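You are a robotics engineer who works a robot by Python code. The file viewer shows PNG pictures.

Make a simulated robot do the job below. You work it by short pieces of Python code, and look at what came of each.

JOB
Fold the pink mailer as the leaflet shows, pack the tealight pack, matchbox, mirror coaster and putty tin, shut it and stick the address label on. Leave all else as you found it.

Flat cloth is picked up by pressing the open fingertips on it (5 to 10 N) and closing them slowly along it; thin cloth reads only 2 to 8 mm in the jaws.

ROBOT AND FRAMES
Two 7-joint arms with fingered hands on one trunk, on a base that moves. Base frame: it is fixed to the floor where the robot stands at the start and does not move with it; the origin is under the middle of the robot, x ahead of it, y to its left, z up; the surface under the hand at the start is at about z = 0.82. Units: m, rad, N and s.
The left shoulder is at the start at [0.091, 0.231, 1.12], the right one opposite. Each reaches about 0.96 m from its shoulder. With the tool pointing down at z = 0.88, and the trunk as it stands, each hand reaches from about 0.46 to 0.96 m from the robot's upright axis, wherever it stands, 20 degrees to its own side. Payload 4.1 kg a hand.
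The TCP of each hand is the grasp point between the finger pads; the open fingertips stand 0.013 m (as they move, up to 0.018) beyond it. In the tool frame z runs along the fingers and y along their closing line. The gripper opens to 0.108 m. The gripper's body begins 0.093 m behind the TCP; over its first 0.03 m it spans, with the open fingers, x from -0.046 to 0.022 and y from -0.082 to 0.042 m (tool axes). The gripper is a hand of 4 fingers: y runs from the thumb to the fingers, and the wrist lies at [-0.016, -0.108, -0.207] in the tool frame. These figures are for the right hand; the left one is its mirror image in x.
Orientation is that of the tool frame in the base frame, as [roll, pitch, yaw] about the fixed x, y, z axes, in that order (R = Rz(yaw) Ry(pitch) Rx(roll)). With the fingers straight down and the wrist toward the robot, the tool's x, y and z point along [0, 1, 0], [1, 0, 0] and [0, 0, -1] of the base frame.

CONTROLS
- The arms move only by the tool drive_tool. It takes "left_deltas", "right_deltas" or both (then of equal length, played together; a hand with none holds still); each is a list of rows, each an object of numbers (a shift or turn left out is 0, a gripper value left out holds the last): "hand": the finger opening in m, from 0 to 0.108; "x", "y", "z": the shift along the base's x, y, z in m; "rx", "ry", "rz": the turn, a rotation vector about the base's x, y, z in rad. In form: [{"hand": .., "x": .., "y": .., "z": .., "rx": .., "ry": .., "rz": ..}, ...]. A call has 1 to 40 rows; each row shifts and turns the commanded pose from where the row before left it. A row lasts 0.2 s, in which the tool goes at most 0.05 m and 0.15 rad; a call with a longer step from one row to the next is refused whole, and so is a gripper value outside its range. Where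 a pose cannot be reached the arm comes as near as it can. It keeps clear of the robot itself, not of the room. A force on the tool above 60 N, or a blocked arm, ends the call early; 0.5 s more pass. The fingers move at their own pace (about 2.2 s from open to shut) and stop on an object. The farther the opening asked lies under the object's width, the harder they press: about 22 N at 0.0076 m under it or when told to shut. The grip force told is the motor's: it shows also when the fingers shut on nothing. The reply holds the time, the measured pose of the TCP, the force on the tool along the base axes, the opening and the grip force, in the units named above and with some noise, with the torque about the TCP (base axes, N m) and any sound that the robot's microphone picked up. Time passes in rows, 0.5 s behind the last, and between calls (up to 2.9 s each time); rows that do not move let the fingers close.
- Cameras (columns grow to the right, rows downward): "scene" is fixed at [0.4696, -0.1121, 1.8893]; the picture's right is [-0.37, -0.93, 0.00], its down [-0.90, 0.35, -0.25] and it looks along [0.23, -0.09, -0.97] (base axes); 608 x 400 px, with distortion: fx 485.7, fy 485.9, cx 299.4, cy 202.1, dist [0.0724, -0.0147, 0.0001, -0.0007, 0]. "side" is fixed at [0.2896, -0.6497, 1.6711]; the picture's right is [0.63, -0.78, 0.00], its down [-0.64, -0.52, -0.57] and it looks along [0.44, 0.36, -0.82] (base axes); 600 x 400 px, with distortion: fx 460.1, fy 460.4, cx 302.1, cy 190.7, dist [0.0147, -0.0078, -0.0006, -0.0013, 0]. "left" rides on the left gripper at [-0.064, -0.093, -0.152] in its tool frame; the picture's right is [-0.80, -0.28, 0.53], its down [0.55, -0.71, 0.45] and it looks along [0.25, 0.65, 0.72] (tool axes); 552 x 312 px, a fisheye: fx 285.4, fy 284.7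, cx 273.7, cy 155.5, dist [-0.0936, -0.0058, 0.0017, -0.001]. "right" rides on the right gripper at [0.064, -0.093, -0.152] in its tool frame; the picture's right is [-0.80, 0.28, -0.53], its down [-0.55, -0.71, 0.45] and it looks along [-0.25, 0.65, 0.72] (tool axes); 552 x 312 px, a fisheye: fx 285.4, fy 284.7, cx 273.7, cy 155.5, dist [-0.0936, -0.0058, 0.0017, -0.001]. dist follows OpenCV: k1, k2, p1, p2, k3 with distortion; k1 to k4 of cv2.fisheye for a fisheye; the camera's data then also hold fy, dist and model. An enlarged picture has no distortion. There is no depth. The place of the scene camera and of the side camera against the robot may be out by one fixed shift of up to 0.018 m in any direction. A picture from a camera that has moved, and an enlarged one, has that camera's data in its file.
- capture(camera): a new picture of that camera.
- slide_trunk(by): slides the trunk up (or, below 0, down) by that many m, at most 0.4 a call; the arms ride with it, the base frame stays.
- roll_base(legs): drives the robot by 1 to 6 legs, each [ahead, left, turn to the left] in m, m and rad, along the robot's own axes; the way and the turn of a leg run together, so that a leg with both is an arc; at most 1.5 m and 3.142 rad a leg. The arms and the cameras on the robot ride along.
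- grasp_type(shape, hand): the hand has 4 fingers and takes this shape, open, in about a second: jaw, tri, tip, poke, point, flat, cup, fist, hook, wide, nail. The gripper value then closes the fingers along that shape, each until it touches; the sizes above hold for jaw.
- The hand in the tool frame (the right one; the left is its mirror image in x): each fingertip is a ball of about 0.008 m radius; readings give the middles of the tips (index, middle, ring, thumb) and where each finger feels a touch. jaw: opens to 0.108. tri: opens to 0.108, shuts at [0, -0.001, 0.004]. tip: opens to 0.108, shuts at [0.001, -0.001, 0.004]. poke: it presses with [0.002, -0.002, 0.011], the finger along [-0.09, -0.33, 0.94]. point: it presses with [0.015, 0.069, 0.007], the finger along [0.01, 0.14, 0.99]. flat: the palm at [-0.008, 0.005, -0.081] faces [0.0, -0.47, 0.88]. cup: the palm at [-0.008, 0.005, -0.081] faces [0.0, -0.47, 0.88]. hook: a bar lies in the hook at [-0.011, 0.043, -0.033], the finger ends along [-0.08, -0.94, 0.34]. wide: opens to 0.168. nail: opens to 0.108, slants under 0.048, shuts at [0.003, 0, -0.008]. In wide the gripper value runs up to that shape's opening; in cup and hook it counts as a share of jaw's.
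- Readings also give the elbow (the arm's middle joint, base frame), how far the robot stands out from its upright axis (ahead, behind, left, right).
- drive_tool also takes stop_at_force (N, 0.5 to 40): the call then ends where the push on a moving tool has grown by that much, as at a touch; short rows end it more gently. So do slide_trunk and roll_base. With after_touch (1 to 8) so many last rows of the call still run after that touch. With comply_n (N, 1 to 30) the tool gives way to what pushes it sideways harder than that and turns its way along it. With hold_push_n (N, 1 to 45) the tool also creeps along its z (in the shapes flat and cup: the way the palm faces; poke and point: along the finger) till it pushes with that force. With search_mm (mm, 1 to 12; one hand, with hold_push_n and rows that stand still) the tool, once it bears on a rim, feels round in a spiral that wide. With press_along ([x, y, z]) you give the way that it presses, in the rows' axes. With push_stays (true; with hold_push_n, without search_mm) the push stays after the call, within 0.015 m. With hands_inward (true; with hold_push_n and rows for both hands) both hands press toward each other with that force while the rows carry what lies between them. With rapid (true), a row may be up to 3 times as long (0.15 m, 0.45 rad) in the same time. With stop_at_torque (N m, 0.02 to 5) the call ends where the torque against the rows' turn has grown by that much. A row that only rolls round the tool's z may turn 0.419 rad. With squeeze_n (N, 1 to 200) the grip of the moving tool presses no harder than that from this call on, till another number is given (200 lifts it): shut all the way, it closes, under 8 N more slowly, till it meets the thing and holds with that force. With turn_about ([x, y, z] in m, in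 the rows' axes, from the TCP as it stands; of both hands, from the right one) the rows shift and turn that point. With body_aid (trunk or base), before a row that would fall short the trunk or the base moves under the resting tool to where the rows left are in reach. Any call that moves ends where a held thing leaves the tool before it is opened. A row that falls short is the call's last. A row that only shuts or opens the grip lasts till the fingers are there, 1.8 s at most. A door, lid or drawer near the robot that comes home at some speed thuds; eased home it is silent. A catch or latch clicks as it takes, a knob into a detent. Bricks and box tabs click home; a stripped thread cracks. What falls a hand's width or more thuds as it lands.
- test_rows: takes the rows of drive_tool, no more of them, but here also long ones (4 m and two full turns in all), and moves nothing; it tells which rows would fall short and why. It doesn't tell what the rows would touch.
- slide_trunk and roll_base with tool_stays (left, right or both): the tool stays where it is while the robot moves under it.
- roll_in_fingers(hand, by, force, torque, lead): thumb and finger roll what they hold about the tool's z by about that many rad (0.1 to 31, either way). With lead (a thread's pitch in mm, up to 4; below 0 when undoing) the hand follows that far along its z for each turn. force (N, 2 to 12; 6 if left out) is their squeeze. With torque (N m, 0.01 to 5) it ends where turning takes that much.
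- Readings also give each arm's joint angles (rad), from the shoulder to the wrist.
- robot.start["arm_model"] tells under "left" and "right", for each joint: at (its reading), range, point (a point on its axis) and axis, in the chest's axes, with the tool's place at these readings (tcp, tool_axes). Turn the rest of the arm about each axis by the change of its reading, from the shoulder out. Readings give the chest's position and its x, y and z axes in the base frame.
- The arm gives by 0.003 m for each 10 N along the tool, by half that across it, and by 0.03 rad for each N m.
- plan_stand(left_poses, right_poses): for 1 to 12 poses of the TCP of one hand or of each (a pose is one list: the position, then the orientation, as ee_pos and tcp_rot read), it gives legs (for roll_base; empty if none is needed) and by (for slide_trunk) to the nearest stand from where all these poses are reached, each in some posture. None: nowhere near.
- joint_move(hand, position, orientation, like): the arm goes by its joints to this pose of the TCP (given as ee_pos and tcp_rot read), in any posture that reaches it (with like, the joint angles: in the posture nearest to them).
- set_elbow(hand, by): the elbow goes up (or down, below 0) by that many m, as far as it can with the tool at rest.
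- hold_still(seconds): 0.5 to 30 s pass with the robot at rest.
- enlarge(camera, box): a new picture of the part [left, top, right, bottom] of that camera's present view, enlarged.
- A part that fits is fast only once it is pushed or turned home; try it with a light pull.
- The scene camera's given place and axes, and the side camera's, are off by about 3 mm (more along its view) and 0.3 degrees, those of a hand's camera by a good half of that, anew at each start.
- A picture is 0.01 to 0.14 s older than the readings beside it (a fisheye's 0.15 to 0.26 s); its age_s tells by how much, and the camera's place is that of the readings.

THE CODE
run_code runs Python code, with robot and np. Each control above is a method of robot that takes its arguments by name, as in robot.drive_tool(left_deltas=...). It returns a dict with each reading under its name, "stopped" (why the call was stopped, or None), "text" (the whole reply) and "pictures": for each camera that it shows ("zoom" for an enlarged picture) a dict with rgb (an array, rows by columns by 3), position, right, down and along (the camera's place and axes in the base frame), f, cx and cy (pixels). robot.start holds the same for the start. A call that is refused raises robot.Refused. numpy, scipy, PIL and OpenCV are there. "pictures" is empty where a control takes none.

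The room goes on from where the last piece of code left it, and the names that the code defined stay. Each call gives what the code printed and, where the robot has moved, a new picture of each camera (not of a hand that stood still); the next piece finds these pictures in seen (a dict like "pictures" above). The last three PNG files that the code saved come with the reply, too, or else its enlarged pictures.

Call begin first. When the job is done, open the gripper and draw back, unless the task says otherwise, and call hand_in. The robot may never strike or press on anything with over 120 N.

Request:
begin()

```text
The code runs in /workdir/runs/start0.
time_s: 0.0
left_ee_pos: [0.6157, -0.1056, 1.0653]
left_tcp_rot: [-3.14, 0.0, 1.569]
left_contact_force: [0.0, 0.0, 0.6]
left_wrist_torque: [0.02, -0.01, -0.02]
left_grip_width: 0.1076
left_finger_force: 0.1
left_shape: jaw
left_fingertips: [[-0.0094, 0.0605, 0.0037], [0.0102, 0.062, 0.0043], [0.0279, 0.062, -0.0002], [0.0066, -0.0608, 0.0022]]
left_joint angles: [1.876, 0.503, -1.22, 1.412, -1.868, 1.553, -1.841]
left_elbow: [0.4494, 0.2401, 1.2541]
right_ee_pos: [0.4503, -0.5325, 0.9896]
right_tcp_rot: [-3.139, -0.001, 1.57]
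right_contact_force: [-0.2, 0.2, -0.2]
right_wrist_torque: [0.03, -0.04, -0.01]
right_grip_width: 0.1076
right_finger_force: 0.0
right_shape: jaw
right_fingertips: [[0.0082, 0.0604, 0.0037], [-0.01, 0.0629, 0.0033], [-0.0273, 0.0613, -0.0004], [-0.0071, -0.0615, 0.0017]]
right_joint angles: [0.082, 2.559, -0.846, 2.187, 0.522, 0.178, 1.667]
right_elbow: [0.0747, -0.4674, 1.4027]
trunk travel left (down, up): [-0.6, 0.34]
robot x, y, heading: [0.0002, 0.0017, 0.002]
stands out: [0.697, 0.289, 0.316, 0.601]
chest position: [0.0047, -0.0009, 1.092]
chest axes: [[1.0, 0.0, -0.0033], [0.0, 1.0, 0.002], [0.0033, -0.002, 1.0]]
at 0 s; pictures: scene, right, left, side
```

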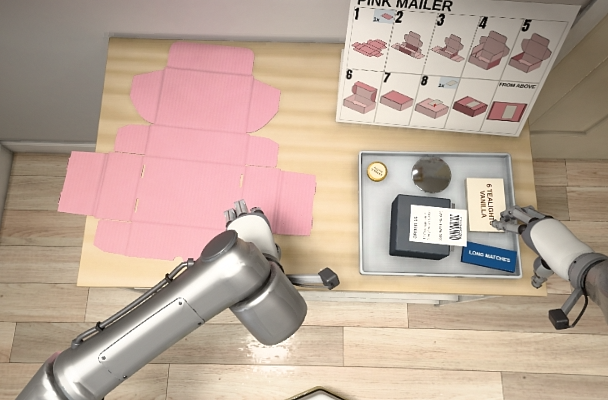

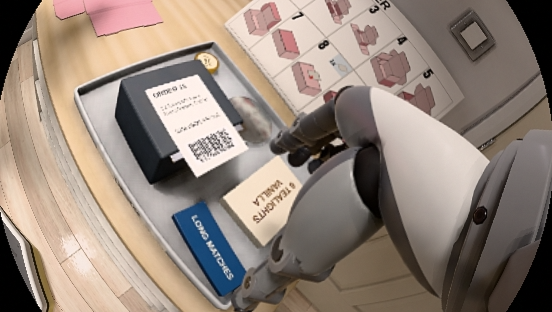

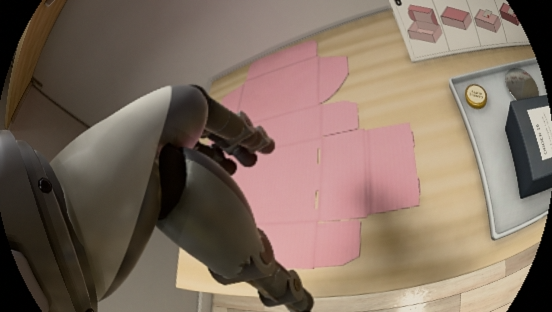

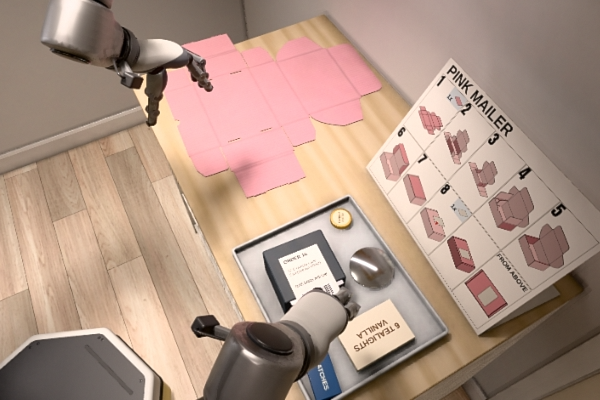

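```python
import inspect
print(robot.start.keys())
print(robot.start["arm_model"])
from PIL import Image
def save(p,name):
    Image.fromarray(p['rgb'] if isinstance(p,dict) else p).save(name)
r=robot.enlarge(camera="scene",box=[335,0,585,140])
z=r['pictures']['zoom']; print({k:(v if k!='rgb' else v.shape) for k,v in z.items()})
save(z,'a.png')
r=robot.enlarge(camera="scene",box=[345,5,465,65]); save(r['pictures']['zoom'],'b.png')
r=robot.enlarge(camera="scene",box=[455,5,575,70]); save(r['pictures']['zoom'],'c.png')
```

```text
dict_keys(['stopped', 'text', 'time_s', 'left_ee_pos', 'left_tcp_rot', 'left_contact_force', 'left_wrist_torque', 'left_grip_width', 'left_finger_force', 'left_shape', 'left_fingertips', 'left_joint angles', 'left_elbow', 'right_ee_pos', 'right_tcp_rot', 'right_contact_force', 'right_wrist_torque', 'right_grip_width', 'right_finger_force', 'right_shape', 'right_fingertips', 'right_joint angles', 'right_elbow', 'trunk travel left (down, up)', 'robot x, y, heading', 'stands out', 'chest position', 'chest axes', 'pictures', 'arm_model'])
{'left': {'at': [1.87693, 0.50335, -1.21964, 1.41197, -1.8675, 1.55387, -1.84167], 'range': [[-1.15192, 2.96706], [-0.40143, 2.56563], [-2.56563, 2.56563], [0.03491, 2.51327], [-2.86234, 2.86234], [-2.00713, 2.00713], [-3.00197, 3.00197]], 'point': [[0.0663, 0.1679, 0.0002], [0.087, 0.2331, 0.0272], [0.1941, 0.2454, 0.0667], [0.4465, 0.2426, 0.1622], [0.4988, 0.1491, 0.1884], [0.499, -0.0846, 0.1845], [0.5323, -0.0847, 0.1407]], 'axis': [[0.001, -0.9559, -0.2936], [-0.3043, -0.28, 0.9105], [-0.9328, -0.1064, -0.3445], [0.3523, -0.0654, -0.9336], [-0.2233, 0.9629, -0.1517], [0.7662, 0.2696, 0.5834], [-0.6063, 0.0023, 0.7952]], 'slides': [False, False, False, False, False, False, False], 'tcp': [0.6084, -0.1014, -0.0218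], 'tool_axes': [[-0.0003, 1.0, -0.003], [1.0, 0.0003, 0.0056], [0.0056, -0.0031, -1.0]]}, 'right': {'at': [0.08203, 2.55795, -0.84596, 2.18777, 0.52133, 0.17733, 1.66714], 'range': [[-1.15192, 2.96706], [-0.40143, 2.56563], [-2.56563, 2.56563], [0.03491, 2.51327], [-2.86234, 2.86234], [-2.00713, 2.00713], [-3.00197, 3.00197]], 'point': [[0.0663, -0.1635, 0.0009], [0.0681, -0.237, 0.0011], [0.0618, -0.3002, 0.0968], [0.0695, -0.4668, 0.309], [0.1455, -0.5109, 0.2424], [0.3341, -0.5446, 0.1084], [0.3675, -0.5448, 0.0647]], 'axis': [[-0.001, -0.9547, 0.2974], [-0.9964, -0.0243, -0.0815], [-0.0547, -0.55, 0.8334], [0.7027, 0.5717, 0.4234], [0.6102, -0.1784, -0.7719], [0.7915, 0.0969, 0.6034], [0.6064, -0.0029, -0.7951]], 'slides': [False, False, False, False, False, False, False], 'tcp': [0.4436, -0.5291, -0.0979], 'tool_axes': [[0.0012, 1.0, -0.0027], [1.0, -0.0012, 0.0058], [0.0058, -0.0027, -1.0]]}}
{'position': array([ 0.4696, -0.1121,  1.8893]), 'right': array([-0.3657, -0.9307,  0.    ]), 'down': array([-0.9011,  0.3541, -0.2502]), 'along': array([ 0.2329, -0.0915, -0.9682]), 'f': 1209.1, 'cx': -87.7, 'cy': 499.5, 'age_s': 0.09, 'rgb': (397, 608, 3)}
at 0 s; pictures: a.png, b.png, c.png
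```

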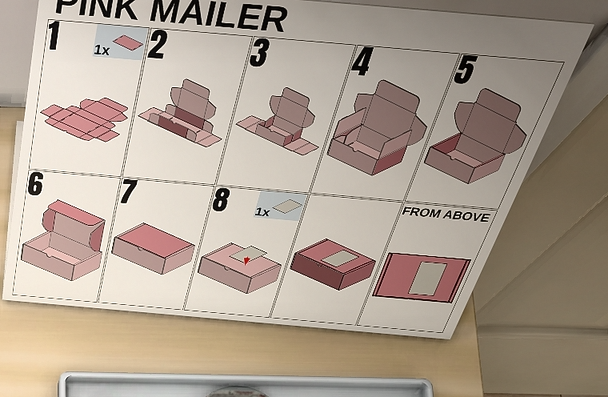

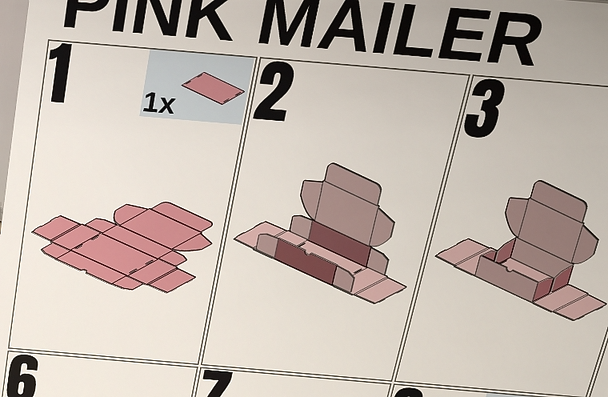

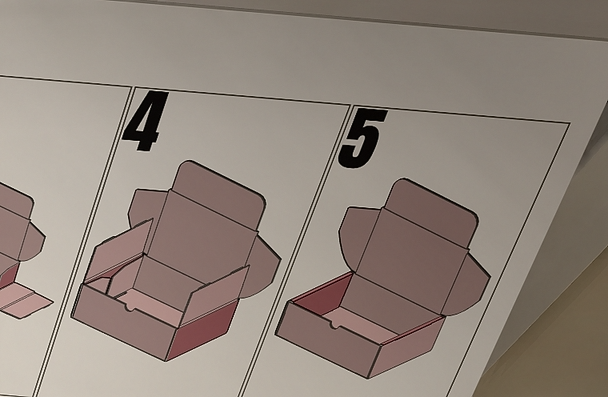

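```python
r=robot.enlarge(camera="scene",box=[338,68,428,128]); save(r['pictures']['zoom'],'a.png')
r=robot.enlarge(camera="scene",box=[415,70,535,140]); save(r['pictures']['zoom'],'b.png')
r=robot.enlarge(camera="scene",box=[40,30,340,280]); save(r['pictures']['zoom'],'c.png')
```

```text
at 0 s; pictures: a.png, b.png, c.png
```

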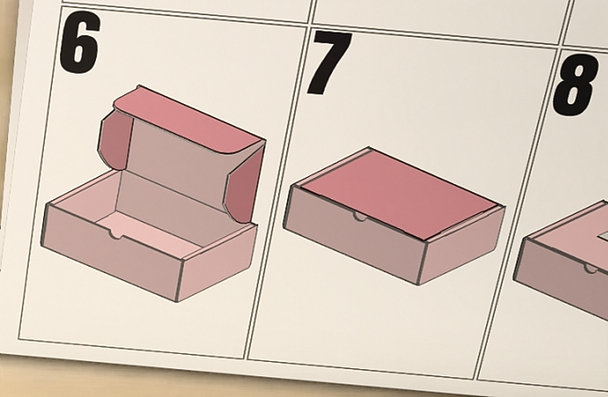

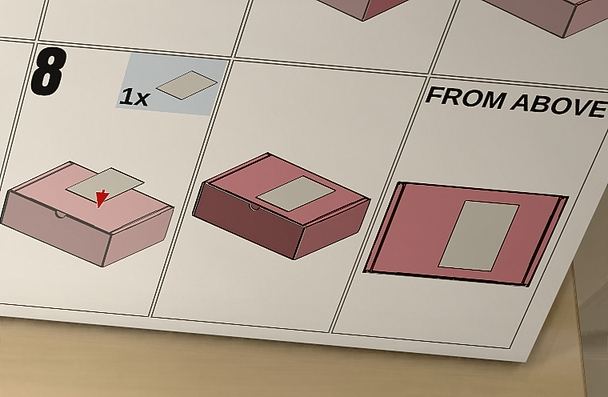

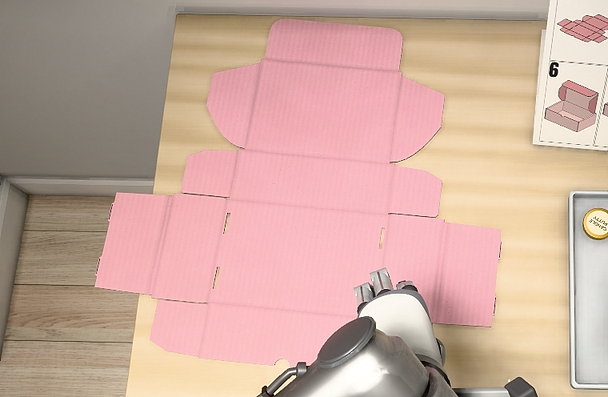

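```python
r=robot.enlarge(camera="scene",box=[385,22,440,62]); save(r['pictures']['zoom'],'a.png')
r=robot.enlarge(camera="scene",box=[425,25,480,70]); save(r['pictures']['zoom'],'b.png')
r=robot.enlarge(camera="scene",box=[350,140,540,290]); save(r['pictures']['zoom'],'c.png')
```

```text
at 0 s; pictures: a.png, b.png, c.png
```

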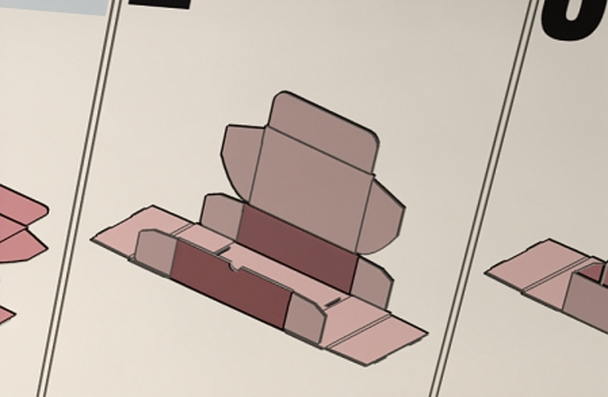

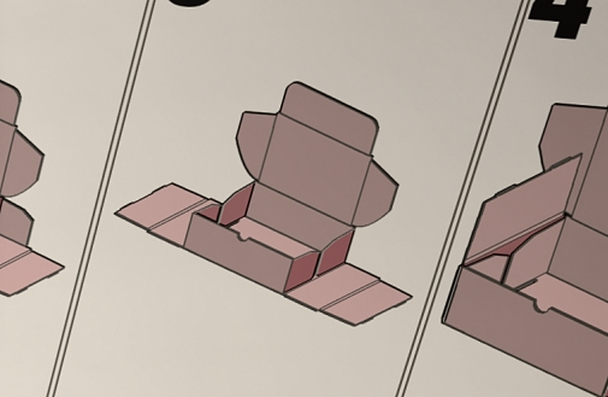

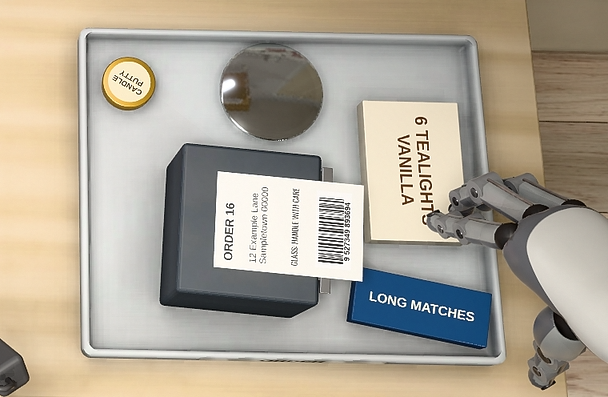

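```python
import cv2
from scipy.spatial.transform import Rotation as Rot
from PIL import ImageDraw
np.set_printoptions(precision=4,suppress=True,linewidth=150)
S={'r':robot.start}
for k,v in robot.start['pictures'].items(): print(k,{a:(b if a!='rgb' else b.shape) for a,b in v.items()})
def ray(p,u,v):
    fy=p.get('fy',p['f'])
    K=np.array([[p['f'],0,p['cx']],[0,fy,p['cy']],[0,0,1.]])
    pt=np.array([[[u,v]]],float)
    if p.get('dist') is not None:
        d=np.array(p['dist'],float)
        if len(d)==4: n=cv2.fisheye.undistortPoints(pt,K,d)[0,0]
        else: n=cv2.undistortPoints(pt,K,d)[0,0]
    else: n=np.array([(u-p['cx'])/p['f'],(v-p['cy'])/fy])
    d=np.array(p['right'])*n[0]+np.array(p['down'])*n[1]+np.array(p['along'])
    return np.array(p['position'],float),d/np.linalg.norm(d)
def onz(p,u,v,z):
    o,d=ray(p,u,v); return o+d*(z-o[2])/d[2]
def onplane(p,u,v,ax,val):
    o,d=ray(p,u,v); return o+d*(val-o[ax])/d[ax]
def proj(p,X):
    X=np.atleast_2d(np.array(X,float))-np.array(p['position'])
    c=np.stack([X@np.array(p['right']),X@np.array(p['down']),X@np.array(p['along'])],1)
    fy=p.get('fy',p['f'])
    K=np.array([[p['f'],0,p['cx']],[0,fy,p['cy']],[0,0,1.]])
    if p.get('dist') is not None:
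        d=np.array(p['dist'],float)
        if len(d)==4: return cv2.fisheye.projectPoints(c.reshape(-1,1,3),np.zeros(3),np.zeros(3),K,d)[0].reshape(-1,2)
        return cv2.projectPoints(c,np.zeros(3),np.zeros(3),K,d)[0].reshape(-1,2)
    return np.stack([p['f']*c[:,0]/c[:,2]+p['cx'],fy*c[:,1]/c[:,2]+p['cy']],1)
def tri(*obs):
    A=np.zeros((3,3));b=np.zeros(3);rs=[]
    for p,u,v in obs:
        o,d=ray(p,u,v);M=np.eye(3)-np.outer(d,d);A+=M;b+=M@o;rs.append((o,M))
    X=np.linalg.solve(A,b)
    return X,[round(float(np.linalg.norm(M@(X-o))),4) for o,M in rs]
def zoom(cam,box,name=None):
    z=robot.enlarge(camera=cam,box=[int(round(b)) for b in box])['pictures']['zoom']
    if name: save(z,name)
    return z
def cap(cam):
    return robot.capture(camera=cam)['pictures'][cam]
def upd(r):
    S['r']={**S['r'],**r}; return r
def pos(h): return np.array(S['r'][h+'_ee_pos'],float)
def rot(h): return Rot.from_euler('xyz',S['r'][h+'_tcp_rot'])
def rows(d,n=None,hand=None,rv=(0,0,0),step=0.04):
    d=np.array(d,float);rv=np.array(rv,float)
    if n is None: n=max(1,int(np.ceil(np.linalg.norm(d)/step)),int(np.ceil(np.linalg.norm(rv)/0.13)))
    out=[]
    for i in range(n):
        r=dict(zip(['x','y','z','rx','ry','rz'],[float(a) for a in list(d/n)+list(rv/n)]))
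        if hand is not None: r['hand']=hand
        out.append(r)
    return out
r=upd(robot.drive_tool(left_deltas=rows([-0.12,0.5,0.08])))
print(r['text'])
```

```text
scene {'position': array([ 0.4696, -0.1121,  1.8893]), 'right': array([-0.3657, -0.9307,  0.    ]), 'down': array([-0.9011,  0.3541, -0.2502]), 'along': array([ 0.2329, -0.0915, -0.9682]), 'f': 485.7, 'cx': 299.4, 'cy': 202.1, 'fy': 485.9, 'dist': array([ 0.0724, -0.0147,  0.0001, -0.0007,  0.    ]), 'model': 'radial', 'age_s': 0.09, 'rgb': (400, 608, 3)}
right {'position': array([ 0.3589, -0.47  ,  1.1434]), 'right': array([ 0.2818, -0.7989,  0.5314]), 'down': array([-0.7073, -0.5472, -0.4477]), 'along': array([ 0.6484, -0.2497, -0.7191]), 'f': 285.4, 'cx': 273.7, 'cy': 155.5, 'fy': 284.7, 'dist': array([-0.0936, -0.0058,  0.0017, -0.001 ]), 'model': 'fisheye', 'age_s': 0.175, 'rgb': (312, 552, 3)}
left {'position': array([ 0.5223, -0.1693,  1.2193]), 'right': array([-0.2813, -0.7976, -0.5337]), 'down': array([-0.7057,  0.5487, -0.4482]), 'along': array([ 0.6504,  0.2505, -0.7171]), 'f': 285.4, 'cx': 273.7, 'cy': 155.5, 'fy': 284.7, 'dist': array([-0.0936, -0.0058,  0.0017, -0.001 ]), 'model': 'fisheye', 'age_s': 0.186, 'rgb': (312, 552, 3)}
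side {'position': array([ 0.2896, -0.6497,  1.6711]), 'right': array([ 0.6267, -0.7793,  0.    ]), 'down': array([-0.6411, -0.5156, -0.5685]), 'along': array([ 0.443 ,  0.3563, -0.8227]), 'f': 460.1, 'cx': 302.1, 'cy': 190.7, 'fy': 460.4, 'dist': array([ 0.0147, -0.0078, -0.0006, -0.0013,  0.    ]), 'model': 'radial', 'age_s': 0.103, 'rgb': (400, 600, 3)}
time_s: 4.0
left_ee_pos: [0.4952, 0.3951, 1.1466]
left_tcp_rot: [-3.14, 0.0, 1.569]
left_contact_force: [0.2, -0.3, 0.1]
left_wrist_torque: [0.02, 0.05, -0.01]
left_grip_width: 0.1076
left_finger_force: 0.0
left_shape: jaw
left_fingertips: [[-0.0094, 0.0605, 0.0037], [0.0102, 0.062, 0.0043], [0.0279, 0.062, -0.0002], [0.0066, -0.0608, 0.0022]]
left_joint angles: [1.501, 1.833, -0.965, 1.88, -1.408, 1.375, -2.651]
left_elbow: [0.1345, 0.5954, 1.2397]
right_ee_pos: [0.4502, -0.5316, 0.9914]
right_tcp_rot: [-3.139, -0.001, 1.57]
right_contact_force: [-0.3, -0.3, -0.3]
right_wrist_torque: [-0.01, -0.01, -0.03]
right_grip_width: 0.1076
right_finger_force: 0.0
right_shape: jaw
right_fingertips: [[0.0082, 0.0604, 0.0037], [-0.01, 0.0629, 0.0033], [-0.0273, 0.0613, -0.0004], [-0.0071, -0.0615, 0.0017]]
right_joint angles: [0.073, 2.555, -0.841, 2.182, 0.522, 0.18, 1.669]
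right_elbow: [0.0755, -0.4705, 1.3969]
left joints allow a turn about the tool's z of: [0.175, -2.443]
trunk travel left (down, up): [-0.6, 0.34]
robot x, y, heading: [0.0002, 0.0017, 0.002]
stands out: [0.577, 0.289, 0.671, 0.6]
chest position: [0.0029, -0.0004, 1.0931]
chest axes: [[1.0, 0.0, -0.0021], [0.0, 1.0, -0.0001], [0.0021, 0.0001, 1.0]]
at 4 s; pictures: scene, left, side
```

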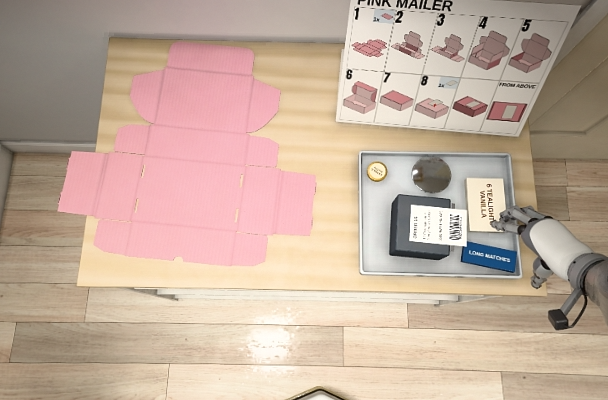

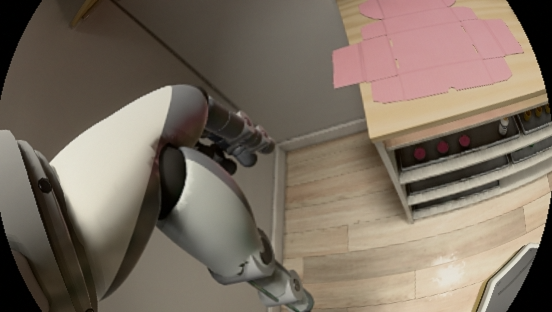

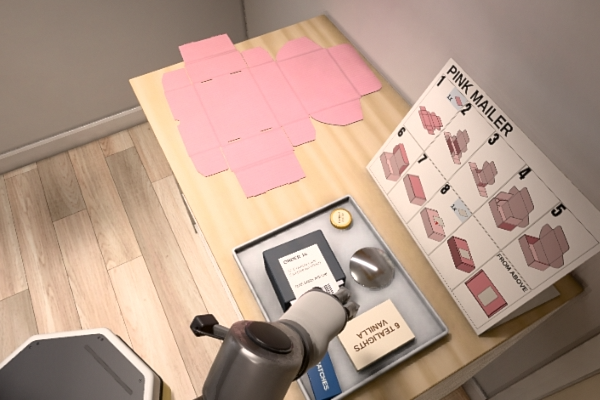

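```python
sc=seen['scene']; sd=seen['side']
for nm,(a,b) in dict(FL=((77,286),(129,79)),BL=((108,38),(325,14))).items():
    print(nm,tri((sc,*a),(sd,*b)))
print(onz(sc,77,286,.82),onz(sc,108,38,.82),onz(sc,547,295,.82), onz(sc,340,44,.82))
z1=zoom('scene',[50,135,200,275],'a.png')
z2=zoom('scene',[180,135,330,275],'b.png')
z3=zoom('scene',[110,30,300,150],'c.png')
```

```text
FL (array([0.7272, 0.2897, 0.8387]), [0.0036, 0.0036])
BL (array([1.282 , 0.0663, 0.8299]), [0.0061, 0.0061])
[0.7283 0.2981 0.82  ] [1.2828 0.0704 0.82  ] [ 0.344  -0.6292  0.82  ] [ 1.0643 -0.4532  0.82  ]
at 4 s; pictures: a.png, b.png, c.png
```

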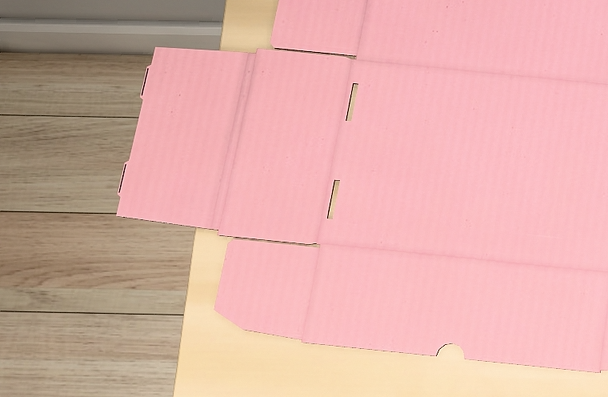

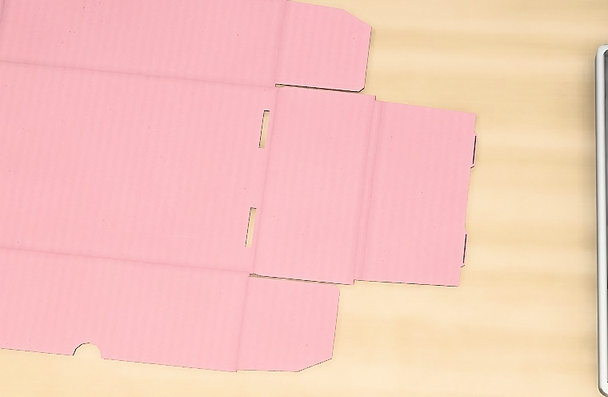

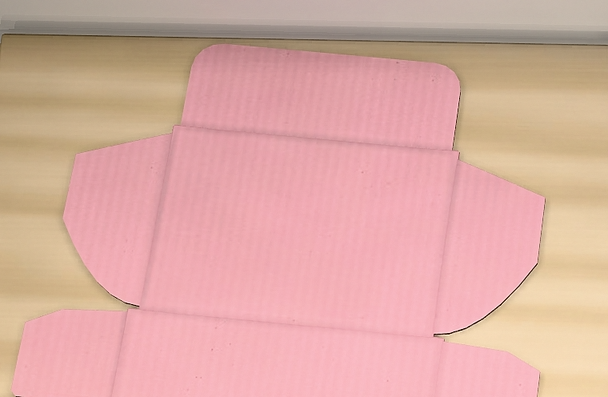

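```python
def frame(o,yaw):
    c,s=np.cos(yaw),np.sin(yaw)
    return np.array([o[0],o[1],0.]),np.array([[c,-s,0],[s,c,0],[0,0,1.]])
def ortho(pics,fr,arange,lrange,z,res=0.001,grid=0.05,name=None):
    o,Rm=fr
    A=np.arange(arange[1],arange[0],-res);L=np.arange(lrange[1],lrange[0],-res)
    LL,AA=np.meshgrid(L,A)
    P=o+np.stack([AA.ravel(),LL.ravel(),np.full(AA.size,z)],1)@Rm.T
    out=np.zeros(AA.shape+(3,),np.uint8)
    for p in pics:
        uv=proj(p,P).astype(np.float32).reshape(AA.shape+(2,))
        im=cv2.remap(p['rgb'],uv[...,0],uv[...,1],cv2.INTER_CUBIC)
        H,W=p['rgb'].shape[:2]
        m=(uv[...,0]>1)&(uv[...,0]<W-2)&(uv[...,1]>1)&(uv[...,1]<H-2)
        out[m]=im[m]
    if grid:
        out=out.copy()
        for a in np.arange(np.ceil(arange[0]/grid)*grid,arange[1],grid):
            y=int(round((arange[1]-a)/res)); cv2.line(out,(0,y),(8,y),(0,0,255),1); cv2.putText(out,'%.2f'%a,(9,y+4),0,0.35,(0,0,255),1)
            for l in np.arange(np.ceil(lrange[0]/grid)*grid,lrange[1],grid):
                x=int(round((lrange[1]-l)/res)); cv2.drawMarker(out,(x,y),(0,0,255),cv2.MARKER_CROSS,5,1)
        for l in np.arange(np.ceil(lrange[0]/grid)*grid,lrange[1],grid):
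            x=int(round((lrange[1]-l)/res)); cv2.putText(out,'%.2f'%l,(x-14,10),0,0.35,(0,0,255),1)
    if name: save(out,name)
    return out
c=[onz(z1,354,59,.822),onz(z1,319,244,.822),onz(z2,276,85,.822),onz(z2,250,273,.822)]
print(np.array(c)); ctr=np.mean(c,0); 
dl=(c[0]+c[1]-c[2]-c[3])/2; yaw=np.arctan2(dl[1],dl[0])-np.pi/2
print(ctr,np.degrees(yaw),np.linalg.norm(dl))
F0=frame(ctr,yaw)
ortho([sc,z3,z1,z2],F0,(-0.24,0.44),(-0.36,0.36),0.822,res=0.0007,name='a.png');
```

```text
[[ 0.9605  0.0807  0.822 ]
 [ 0.8224  0.1515  0.822 ]
 [ 0.8544 -0.1291  0.822 ]
 [ 0.7152 -0.0571  0.822 ]]
[0.8381 0.0115 0.822 ] -27.016665832394853 0.23482959228663491
at 4 s; pictures: a.png
```

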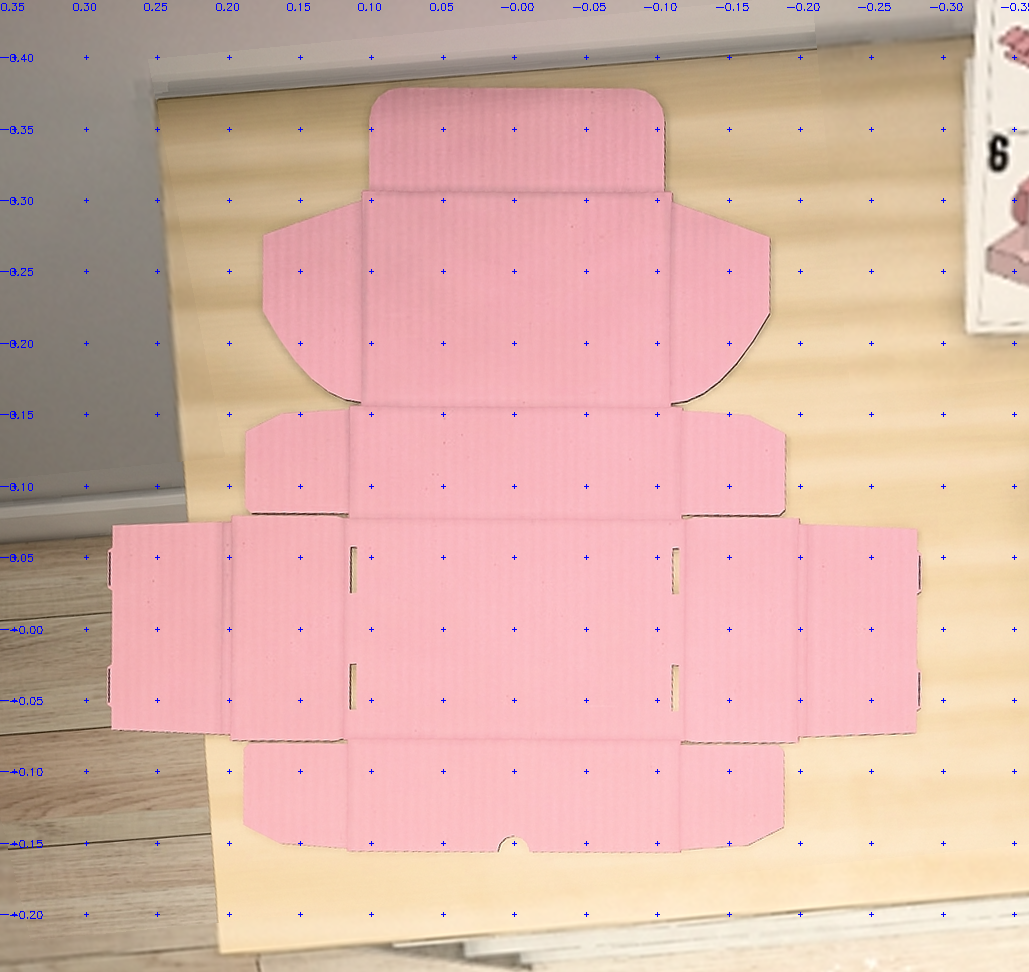

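```python
lf=seen['left']
FT=frame((0.7283,0.2981),np.radians(-22.3))
def toF(fr,X): return (np.array(X)-fr[0])@fr[1]
def fromF(fr,X): return np.array(X)@fr[1].T+fr[0]
for uv in [(285,152),(280,250),(340,137),(410,221)]:
    X=onz(lf,*uv,0); print(uv,X,toF(FT,X))
for uv in [(10,153),(0,172),(140,129)]:
    X=onz(sc if uv==(10,153) else sd,*uv,0); print(uv,X,toF(FT,X))
print('robot',toF(FT,[0,0,0]),'blank',toF(FT,ctr))
print('base front',onz(sc,320,388,0.25),onz(sc,320,388,0.3))
z=zoom('side',[130,20,390,200],'a.png')
z=zoom('left',[330,0,530,130],'b.png')
```

```text
(285, 152) [1.5471 0.7029 0.    ] [0.604  0.6852 0.    ]
(280, 250) [0.9836 0.9491 0.    ] [-0.0108  0.6991  0.    ]
(340, 137) [1.404  0.3656 0.    ] [0.5996 0.3188 0.    ]
(410, 221) [0.7574 0.2815 0.    ] [ 0.0332 -0.0043  0.    ]
(10, 153) [1.5399 0.7185 0.    ] [0.5914 0.6969 0.    ]
(0, 172) [0.4155 1.1989 0.    ] [-0.6312  0.7147  0.    ]
(140, 129) [0.9801 0.9139 0.    ] [-0.0007  0.6653  0.    ]
robot [-0.5607 -0.5522  0.    ] blank [ 0.2104 -0.2235  0.822 ]
base front [ 0.2788 -0.1068  0.25  ] [ 0.2846 -0.107   0.3   ]
at 4 s; pictures: a.png, b.png
```

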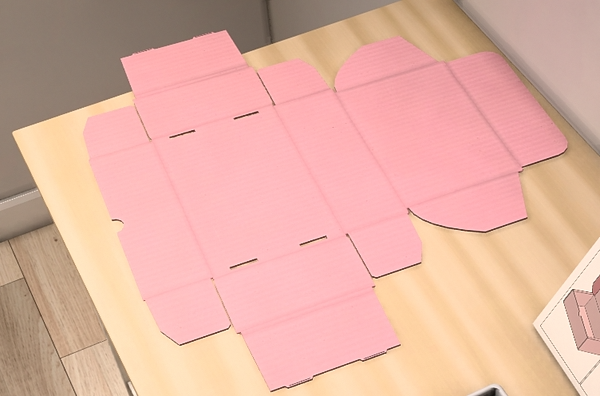

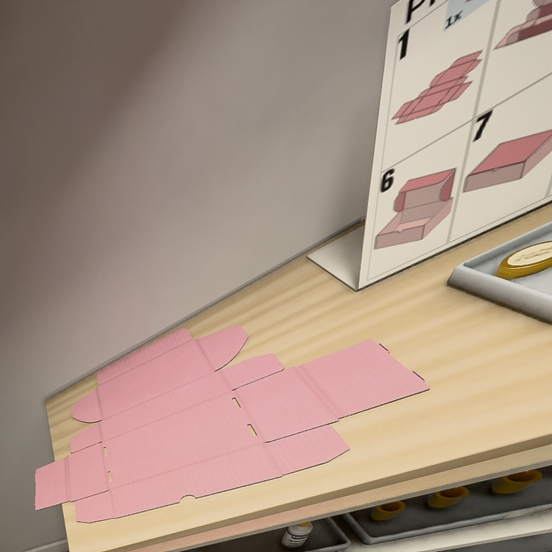

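```python
r=upd(robot.drive_tool(right_deltas=rows([0.0,0.15,0.15]),left_deltas=rows([-0.03,-0.05,0.0],n=6)))
tgt=fromF(FT,[-0.44,-0.26,0]); print(tgt)
r=upd(robot.roll_base(legs=[[float(tgt[0]),float(tgt[1]),0.0],[0,0,float(np.radians(-25))]]))
print(r['text'])
```

```text
[0.2225 0.2245 0.    ]
time_s: 9.2
left_ee_pos: [0.7919, 0.3358, 1.1477]
left_tcp_rot: [-3.14, -0.002, 1.121]
left_contact_force: [0.2, 0.2, 0.0]
left_wrist_torque: [0.0, -0.02, 0.0]
left_grip_width: 0.1076
left_finger_force: 0.1
left_shape: jaw
left_fingertips: [[-0.0094, 0.0605, 0.0037], [0.0102, 0.062, 0.0043], [0.0279, 0.062, -0.0002], [0.0066, -0.0608, 0.0022]]
left_joint angles: [1.546, 1.81, -0.93, 2.0, -1.415, 1.433, -2.499]
left_elbow: [0.6039, 0.6934, 1.2433]
right_ee_pos: [0.4396, -0.3541, 1.0974]
right_tcp_rot: [-3.138, -0.007, 1.124]
right_contact_force: [-0.4, -0.2, 0.0]
right_wrist_torque: [-0.01, 0.02, -0.01]
right_grip_width: 0.1076
right_finger_force: 0.1
right_shape: jaw
right_fingertips: [[0.0082, 0.0604, 0.0037], [-0.01, 0.0629, 0.0033], [-0.0273, 0.0613, -0.0004], [-0.0071, -0.0615, 0.0017]]
right_joint angles: [0.361, 2.564, -0.586, 2.058, -0.607, 0.55, 3.002]
right_elbow: [0.0331, -0.207, 1.402]
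trunk travel left (down, up): [-0.6, 0.34]
robot x, y, heading: [0.2192, 0.2252, -0.452]
stands out: [0.55, 0.289, 0.671, 0.559]
chest position: [0.219, 0.2227, 1.0934]
chest axes: [[0.8999, -0.4361, -0.0021], [0.4361, 0.8999, -0.0004], [0.002, -0.0005, 1.0]]
at 9 s; pictures: scene, right, left, side
```

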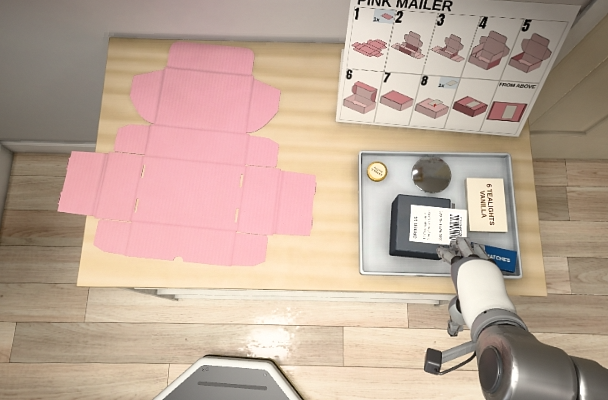

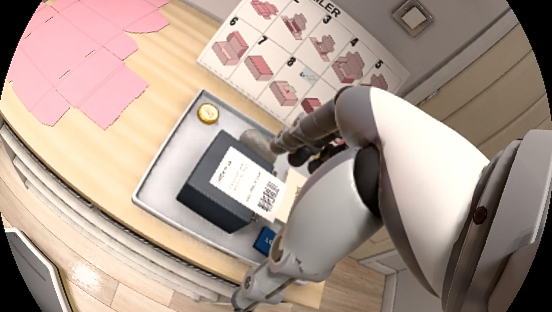

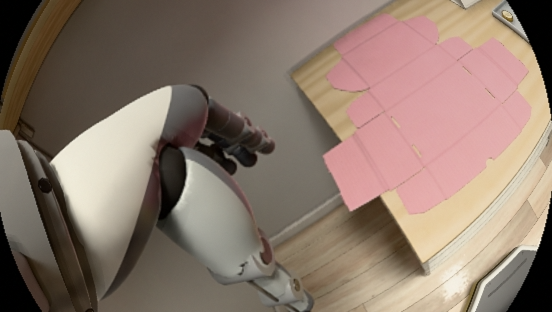

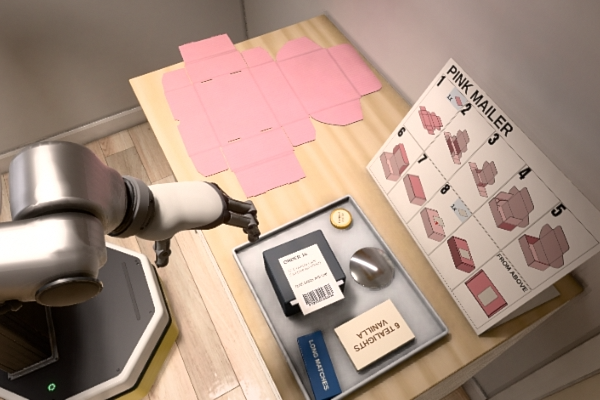

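```python
F=F0
R0=Rot.from_matrix(np.array([[0,1,0],[1,0,0],[0,0,-1.]]).T)
def ori(yaw=0,pitch=0,roll=0,fr=None):
    """degrees. yaw about vertical (left +). pitch>0: fingers point forward (toward tool y). roll about the hand's forward axis"""
    fr=fr or F
    return Rot.from_matrix(fr[1])*Rot.from_euler('z',yaw,degrees=True)*Rot.from_euler('x',roll,degrees=True)*Rot.from_euler('y',-pitch,degrees=True)*R0
def W(p): return fromF(F,p)
def B(p): return toF(F,p)
def Wd(d): return F[1]@np.array(d,float)
def Bd(d): return F[1].T@np.array(d,float)
def path_rows(h,wps,step=0.04,astep=0.13,start=None):
    """wps: list of (p_world, Rot or None, hand or None[, n])"""
    p,Rc=start if start else (pos(h),rot(h)); out=[]
    for w in wps:
        q=np.array(w[0],float) if w[0] is not None else p; Rn=w[1] if len(w)>1 and w[1] is not None else Rc
        hd=w[2] if len(w)>2 else None
        rv=(Rn*Rc.inv()).as_rotvec()
        n=max(1,int(np.ceil(np.linalg.norm(q-p)/step)),int(np.ceil(np.linalg.norm(rv)/astep)))
        if len(w)>3 and w[3]: n=max(n,w[3])
        out+=rows(q-p,n=n,hand=hd,rv=rv); p,Rc=q,Rn
    return out
def brief(r=None,hs=('left','right')):
    r=r or S['r']
    if r.get('stopped'): print('STOPPED:',r['stopped'])
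    keys=set(k for k in r.keys())
    for ln in r['text'].split('\n'):
        k=ln.split(':')[0]
        if any(s in k for s in ['time_s','_ee_pos','_tcp_rot','_contact_force','_wrist_torque','_grip_width','_finger_force','_shape','_fingertips','_joint angles','_elbow','trunk travel','robot x, y','stands out','chest ']): continue
        print('  >',ln)
    for h in hs:
        print('  ',h,'B',B(r[h+'_ee_pos']),'F',Bd(r[h+'_contact_force']).round(1),'w',r[h+'_grip_width'],'gf',r[h+'_finger_force'],r[h+'_shape'])
def drive(left=None,right=None,quiet=False,**kw):
    a={}
    if left and right:
        n=max(len(left),len(right)); left=left+[{'x':0.}]*(n-len(left)); right=right+[{'x':0.}]*(n-len(right))
    n=len(left or right)
    for i in range(0,n,40):
        a={}
        if left: a['left_deltas']=left[i:i+40]
        if right: a['right_deltas']=right[i:i+40]
        r=upd(robot.drive_tool(**a,**kw))
        if r['stopped']: break
    if not quiet or r['stopped']: brief(r,[h for h,x in (('left',left),('right',right)) if x])
    return r
def go(h,p=None,R=None,hand=None,step=0.04,n=None,**kw):
    return drive(**{h:path_rows(h,[(None if p is None else W(p),R,hand,n)],step=step)},**kw)
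go('left',[-0.02,0.12,1.02],ori())
go('right',[-0.02,-0.2,1.02],ori())
L1=cap('left');R1=cap('right')
a=ortho([L1],F0,(-0.24,0.44),(-0.36,0.36),0.822,res=0.001);b=ortho([R1],F0,(-0.24,0.44),(-0.36,0.36),0.822,res=0.001)
save(np.hstack([a,b]),'a.png')
```

```text
> left joints allow a turn about the tool's z of: [0.524, -5.585]
   left B [-0.0177  0.1207  1.0212] F [-0.5  0.2 -0.5] w 0.1075 gf 0.0 jaw
  > right hand out of reach, approached as far as the arm can: row 1 (row 1: joint 2, 7 at its end (1 is at the shoulder); short by 0.03 m and 0.017 rad)
  > right joints allow a turn about the tool's z of: [0.0, -2.094]
   right B [-0.1862 -0.5015  1.0973] F [0.5 0.3 0. ] w 0.1076 gf 0.0 jaw
at 13 s; pictures: scene, right, left, side, a.png
```

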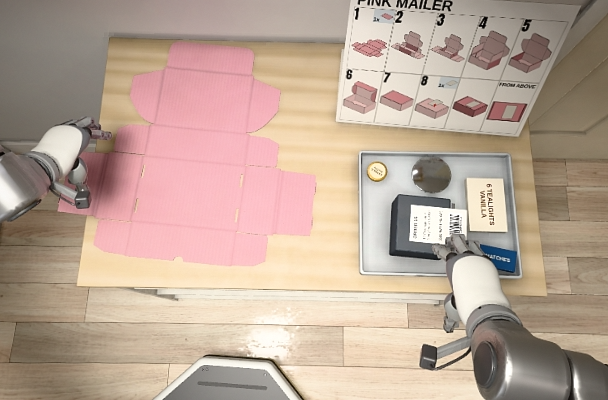

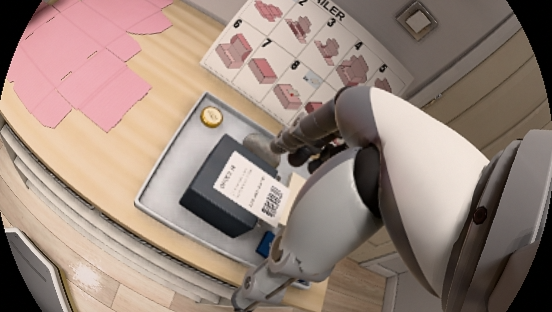

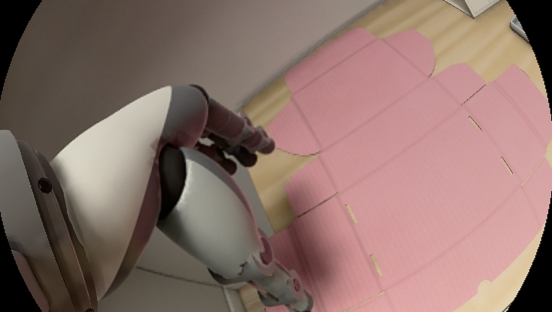

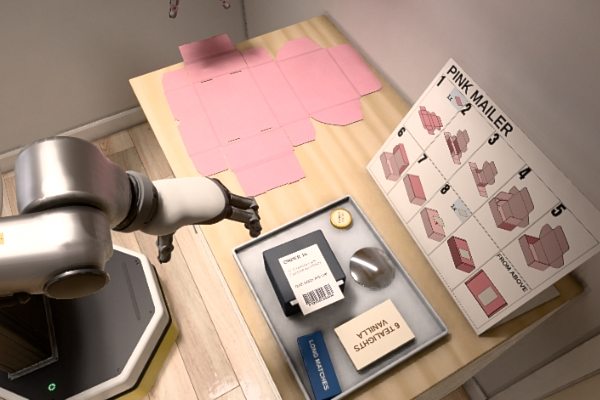

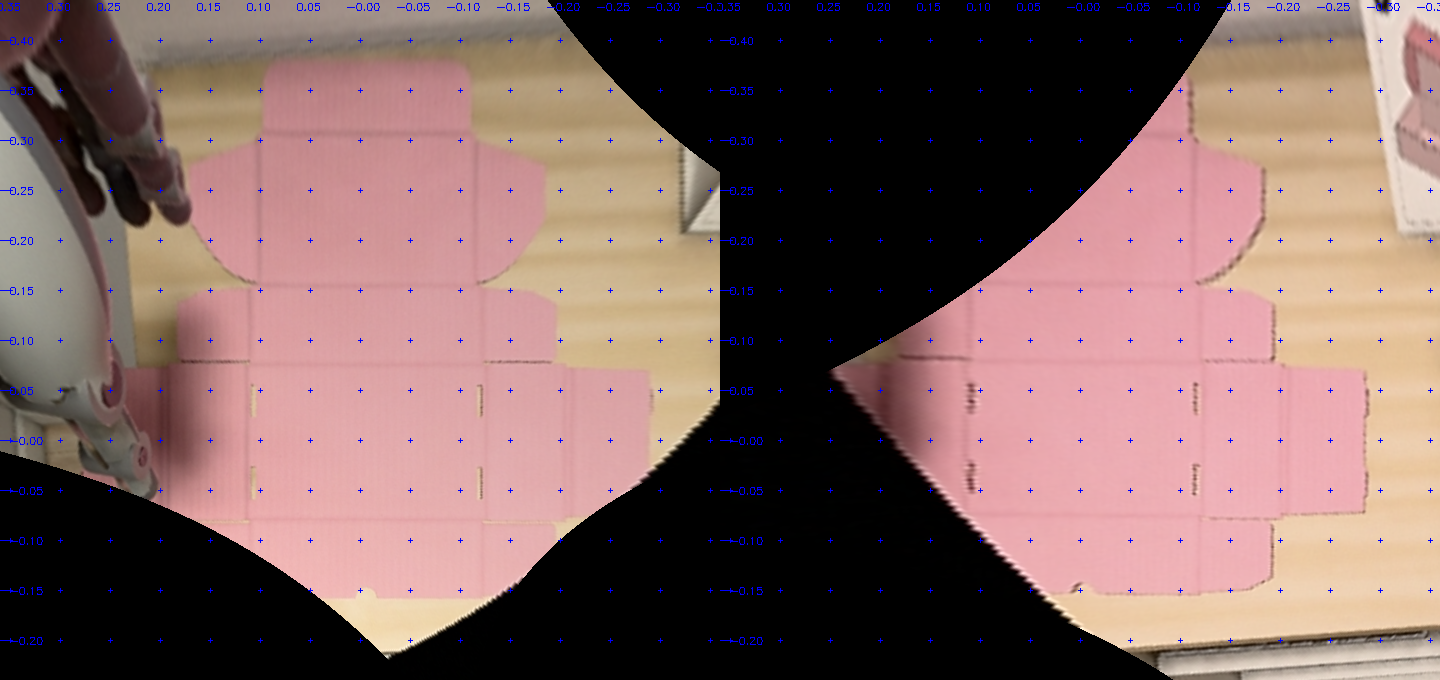

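```python
from scipy.optimize import least_squares
AM=robot.start['arm_model']
def chest():
    return np.array(S['r']['chest position']),np.array(S['r']['chest axes']).T
def fk(h,q,ch=None,full=False):
    m=AM[h];Rr=np.eye(3);t=np.zeros(3);pts=[]
    for i in range(7):
        a=np.array(m['axis'][i]);p=np.array(m['point'][i]);pts.append(Rr@p+t)
        Ri=Rot.from_rotvec(a/np.linalg.norm(a)*(q[i]-m['at'][i])).as_matrix()
        t=Rr@(p-Ri@p)+t;Rr=Rr@Ri
    P=Rr@np.array(m['tcp'])+t;Rt=Rr@np.array(m['tool_axes']).T
    cp,cR=ch or chest()
    if full: return cp+cR@P,cR@Rt,np.array([cp+cR@x for x in pts])
    return cp+cR@P,cR@Rt
def jq(h): return np.array(S['r'][h+'_joint angles'])
for h in ('left','right'):
    P,Rt,pts=fk(h,jq(h),full=True);print(P-pos(h),(Rot.from_matrix(Rt)*rot(h).inv()).as_rotvec(),pts[3],S['r'][h+'_elbow'])
def ik(h,P,R,q0,ch=None,w=0.01):
    rg=np.array(AM[h]['range']);mid=rg.mean(1);hw=(rg[:,1]-rg[:,0])/2
    def f(q):
        p,Rt=fk(h,q,ch)
        return np.r_[(p-P)*10,(Rot.from_matrix(Rt)*R.inv()).as_rotvec()*2,w*((q-mid)/hw)**3]
    s=least_squares(f,np.clip(q0,rg[:,0]+1e-3,rg[:,1]-1e-3),bounds=(rg[:,0],rg[:,1]),max_nfev=60)
    e=np.linalg.norm(s.fun[:6]);mar=np.min(np.minimum(s.x-rg[:,0],rg[:,1]-s.x))
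    return s.x,e,mar
def iks(h,P,R,n=12,ch=None,seed=0):
    rg=np.array(AM[h]['range']);rs=np.random.RandomState(seed);out=[]
    for i in range(n):
        q,e,m=ik(h,P,R,rs.uniform(rg[:,0],rg[:,1])*0.8 if i else jq(h),ch,w=0.05)
        if e<0.02 and all(np.abs(q-o[0]).max()>0.3 for o in out): out.append((q,e,m))
    return sorted(out,key=lambda o:-o[2])
import time;t=time.time()
for h,p in (('right',[-0.02,-0.15,0.9]),('left',[-0.02,0.15,0.9])):
    for q,e,m in iks(h,W(p),ori()): print(h,q.round(2),round(e,3),round(m,2),'elbow',B(fk(h,q,full=True)[2][3]))
print(time.time()-t,jq('left'),jq('right'))
```

```text
[-0.0035  0.0031  0.0013] [-0.004  -0.001   0.0005] [0.7542 0.5225 1.1937] [0.7522, 0.5216, 1.1926]
[-0.0023  0.0031  0.0031] [-0.0039 -0.001  -0.0009] [ 0.0377 -0.2016  1.4025] [0.036, -0.206, 1.4018]
right [ 1.76  0.86 -1.63  1.77 -1.97  1.14 -1.68] 0.0 0.74 elbow [-0.2147 -0.4634  1.2282]
right [ 1.46  0.87 -1.44  2.12  0.88 -1.42  1.69] 0.002 0.39 elbow [-0.2122 -0.4976  1.1325]
right [ 0.75 -0.4   0.32  2.04  2.63  1.92  2.85] 0.002 0.0 elbow [-0.3383 -0.1528  0.8386]
right [ 0.75 -0.17 -0.21  1.89 -0.25 -2.01  0.34] 0.003 0.0 elbow [-0.3108 -0.2172  0.8285]
left [ 1.56  1.23 -1.52  1.83 -1.95  1.01 -2.06] 0.0 0.68 elbow [-0.3165  0.4248  1.1972]
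left [ 1.21  1.21 -1.25  2.18  0.88 -1.25  1.35] 0.002 0.33 elbow [-0.3264  0.4461  1.1125]
left [ 0.92 -0.37  0.87  2.11  2.66  1.91  2.34] 0.002 0.03 elbow [-0.3019 -0.0073  0.8706]
left [ 0.78 -0.15  0.24  1.96 -0.24 -2.01 -0.13] 0.003 0.0 elbow [-0.3017  0.0671  0.8357]
6.031100034713745 [ 1.513  1.192 -1.103  1.782 -1.843  1.361 -2.201] [ 0.342  2.566 -0.562  2.059 -0.604  0.546  3.007]
at 13 s; pictures: none, as the robot has not moved
```

```python
def jmove(h,p,R,like=None):
    P=W(p)
    if like is None: like=iks(h,P,R)[0][0]
    r=upd(robot.joint_move(hand=h,position=[float(a) for a in P],orientation=[float(a) for a in R.as_euler('xyz')],like=[float(a) for a in like]))
    brief(r,[h]);print('   q',jq(h));return r
q,e,m=ik('right',W([-0.05,-0.3,1.1]),ori(),np.array([1.76,0.86,-1.63,1.77,-1.97,1.14,-1.68]),w=0.05);print(q,e,m)
jmove('right',[-0.05,-0.3,1.1],ori(),q)
```

```text
[ 1.9     1.3361 -1.4508  1.812  -1.6097  1.2898 -2.1956] 0.0003589535510545553 0.7012950055239879
   right B [-0.0505 -0.3002  1.0997] F [-0.1  0.8 -0.1] w 0.1076 gf 0.0 jaw
   q [ 1.92   1.344 -1.464  1.834 -1.611  1.29  -2.18 ]
at 19 s; pictures: scene, right, side
```

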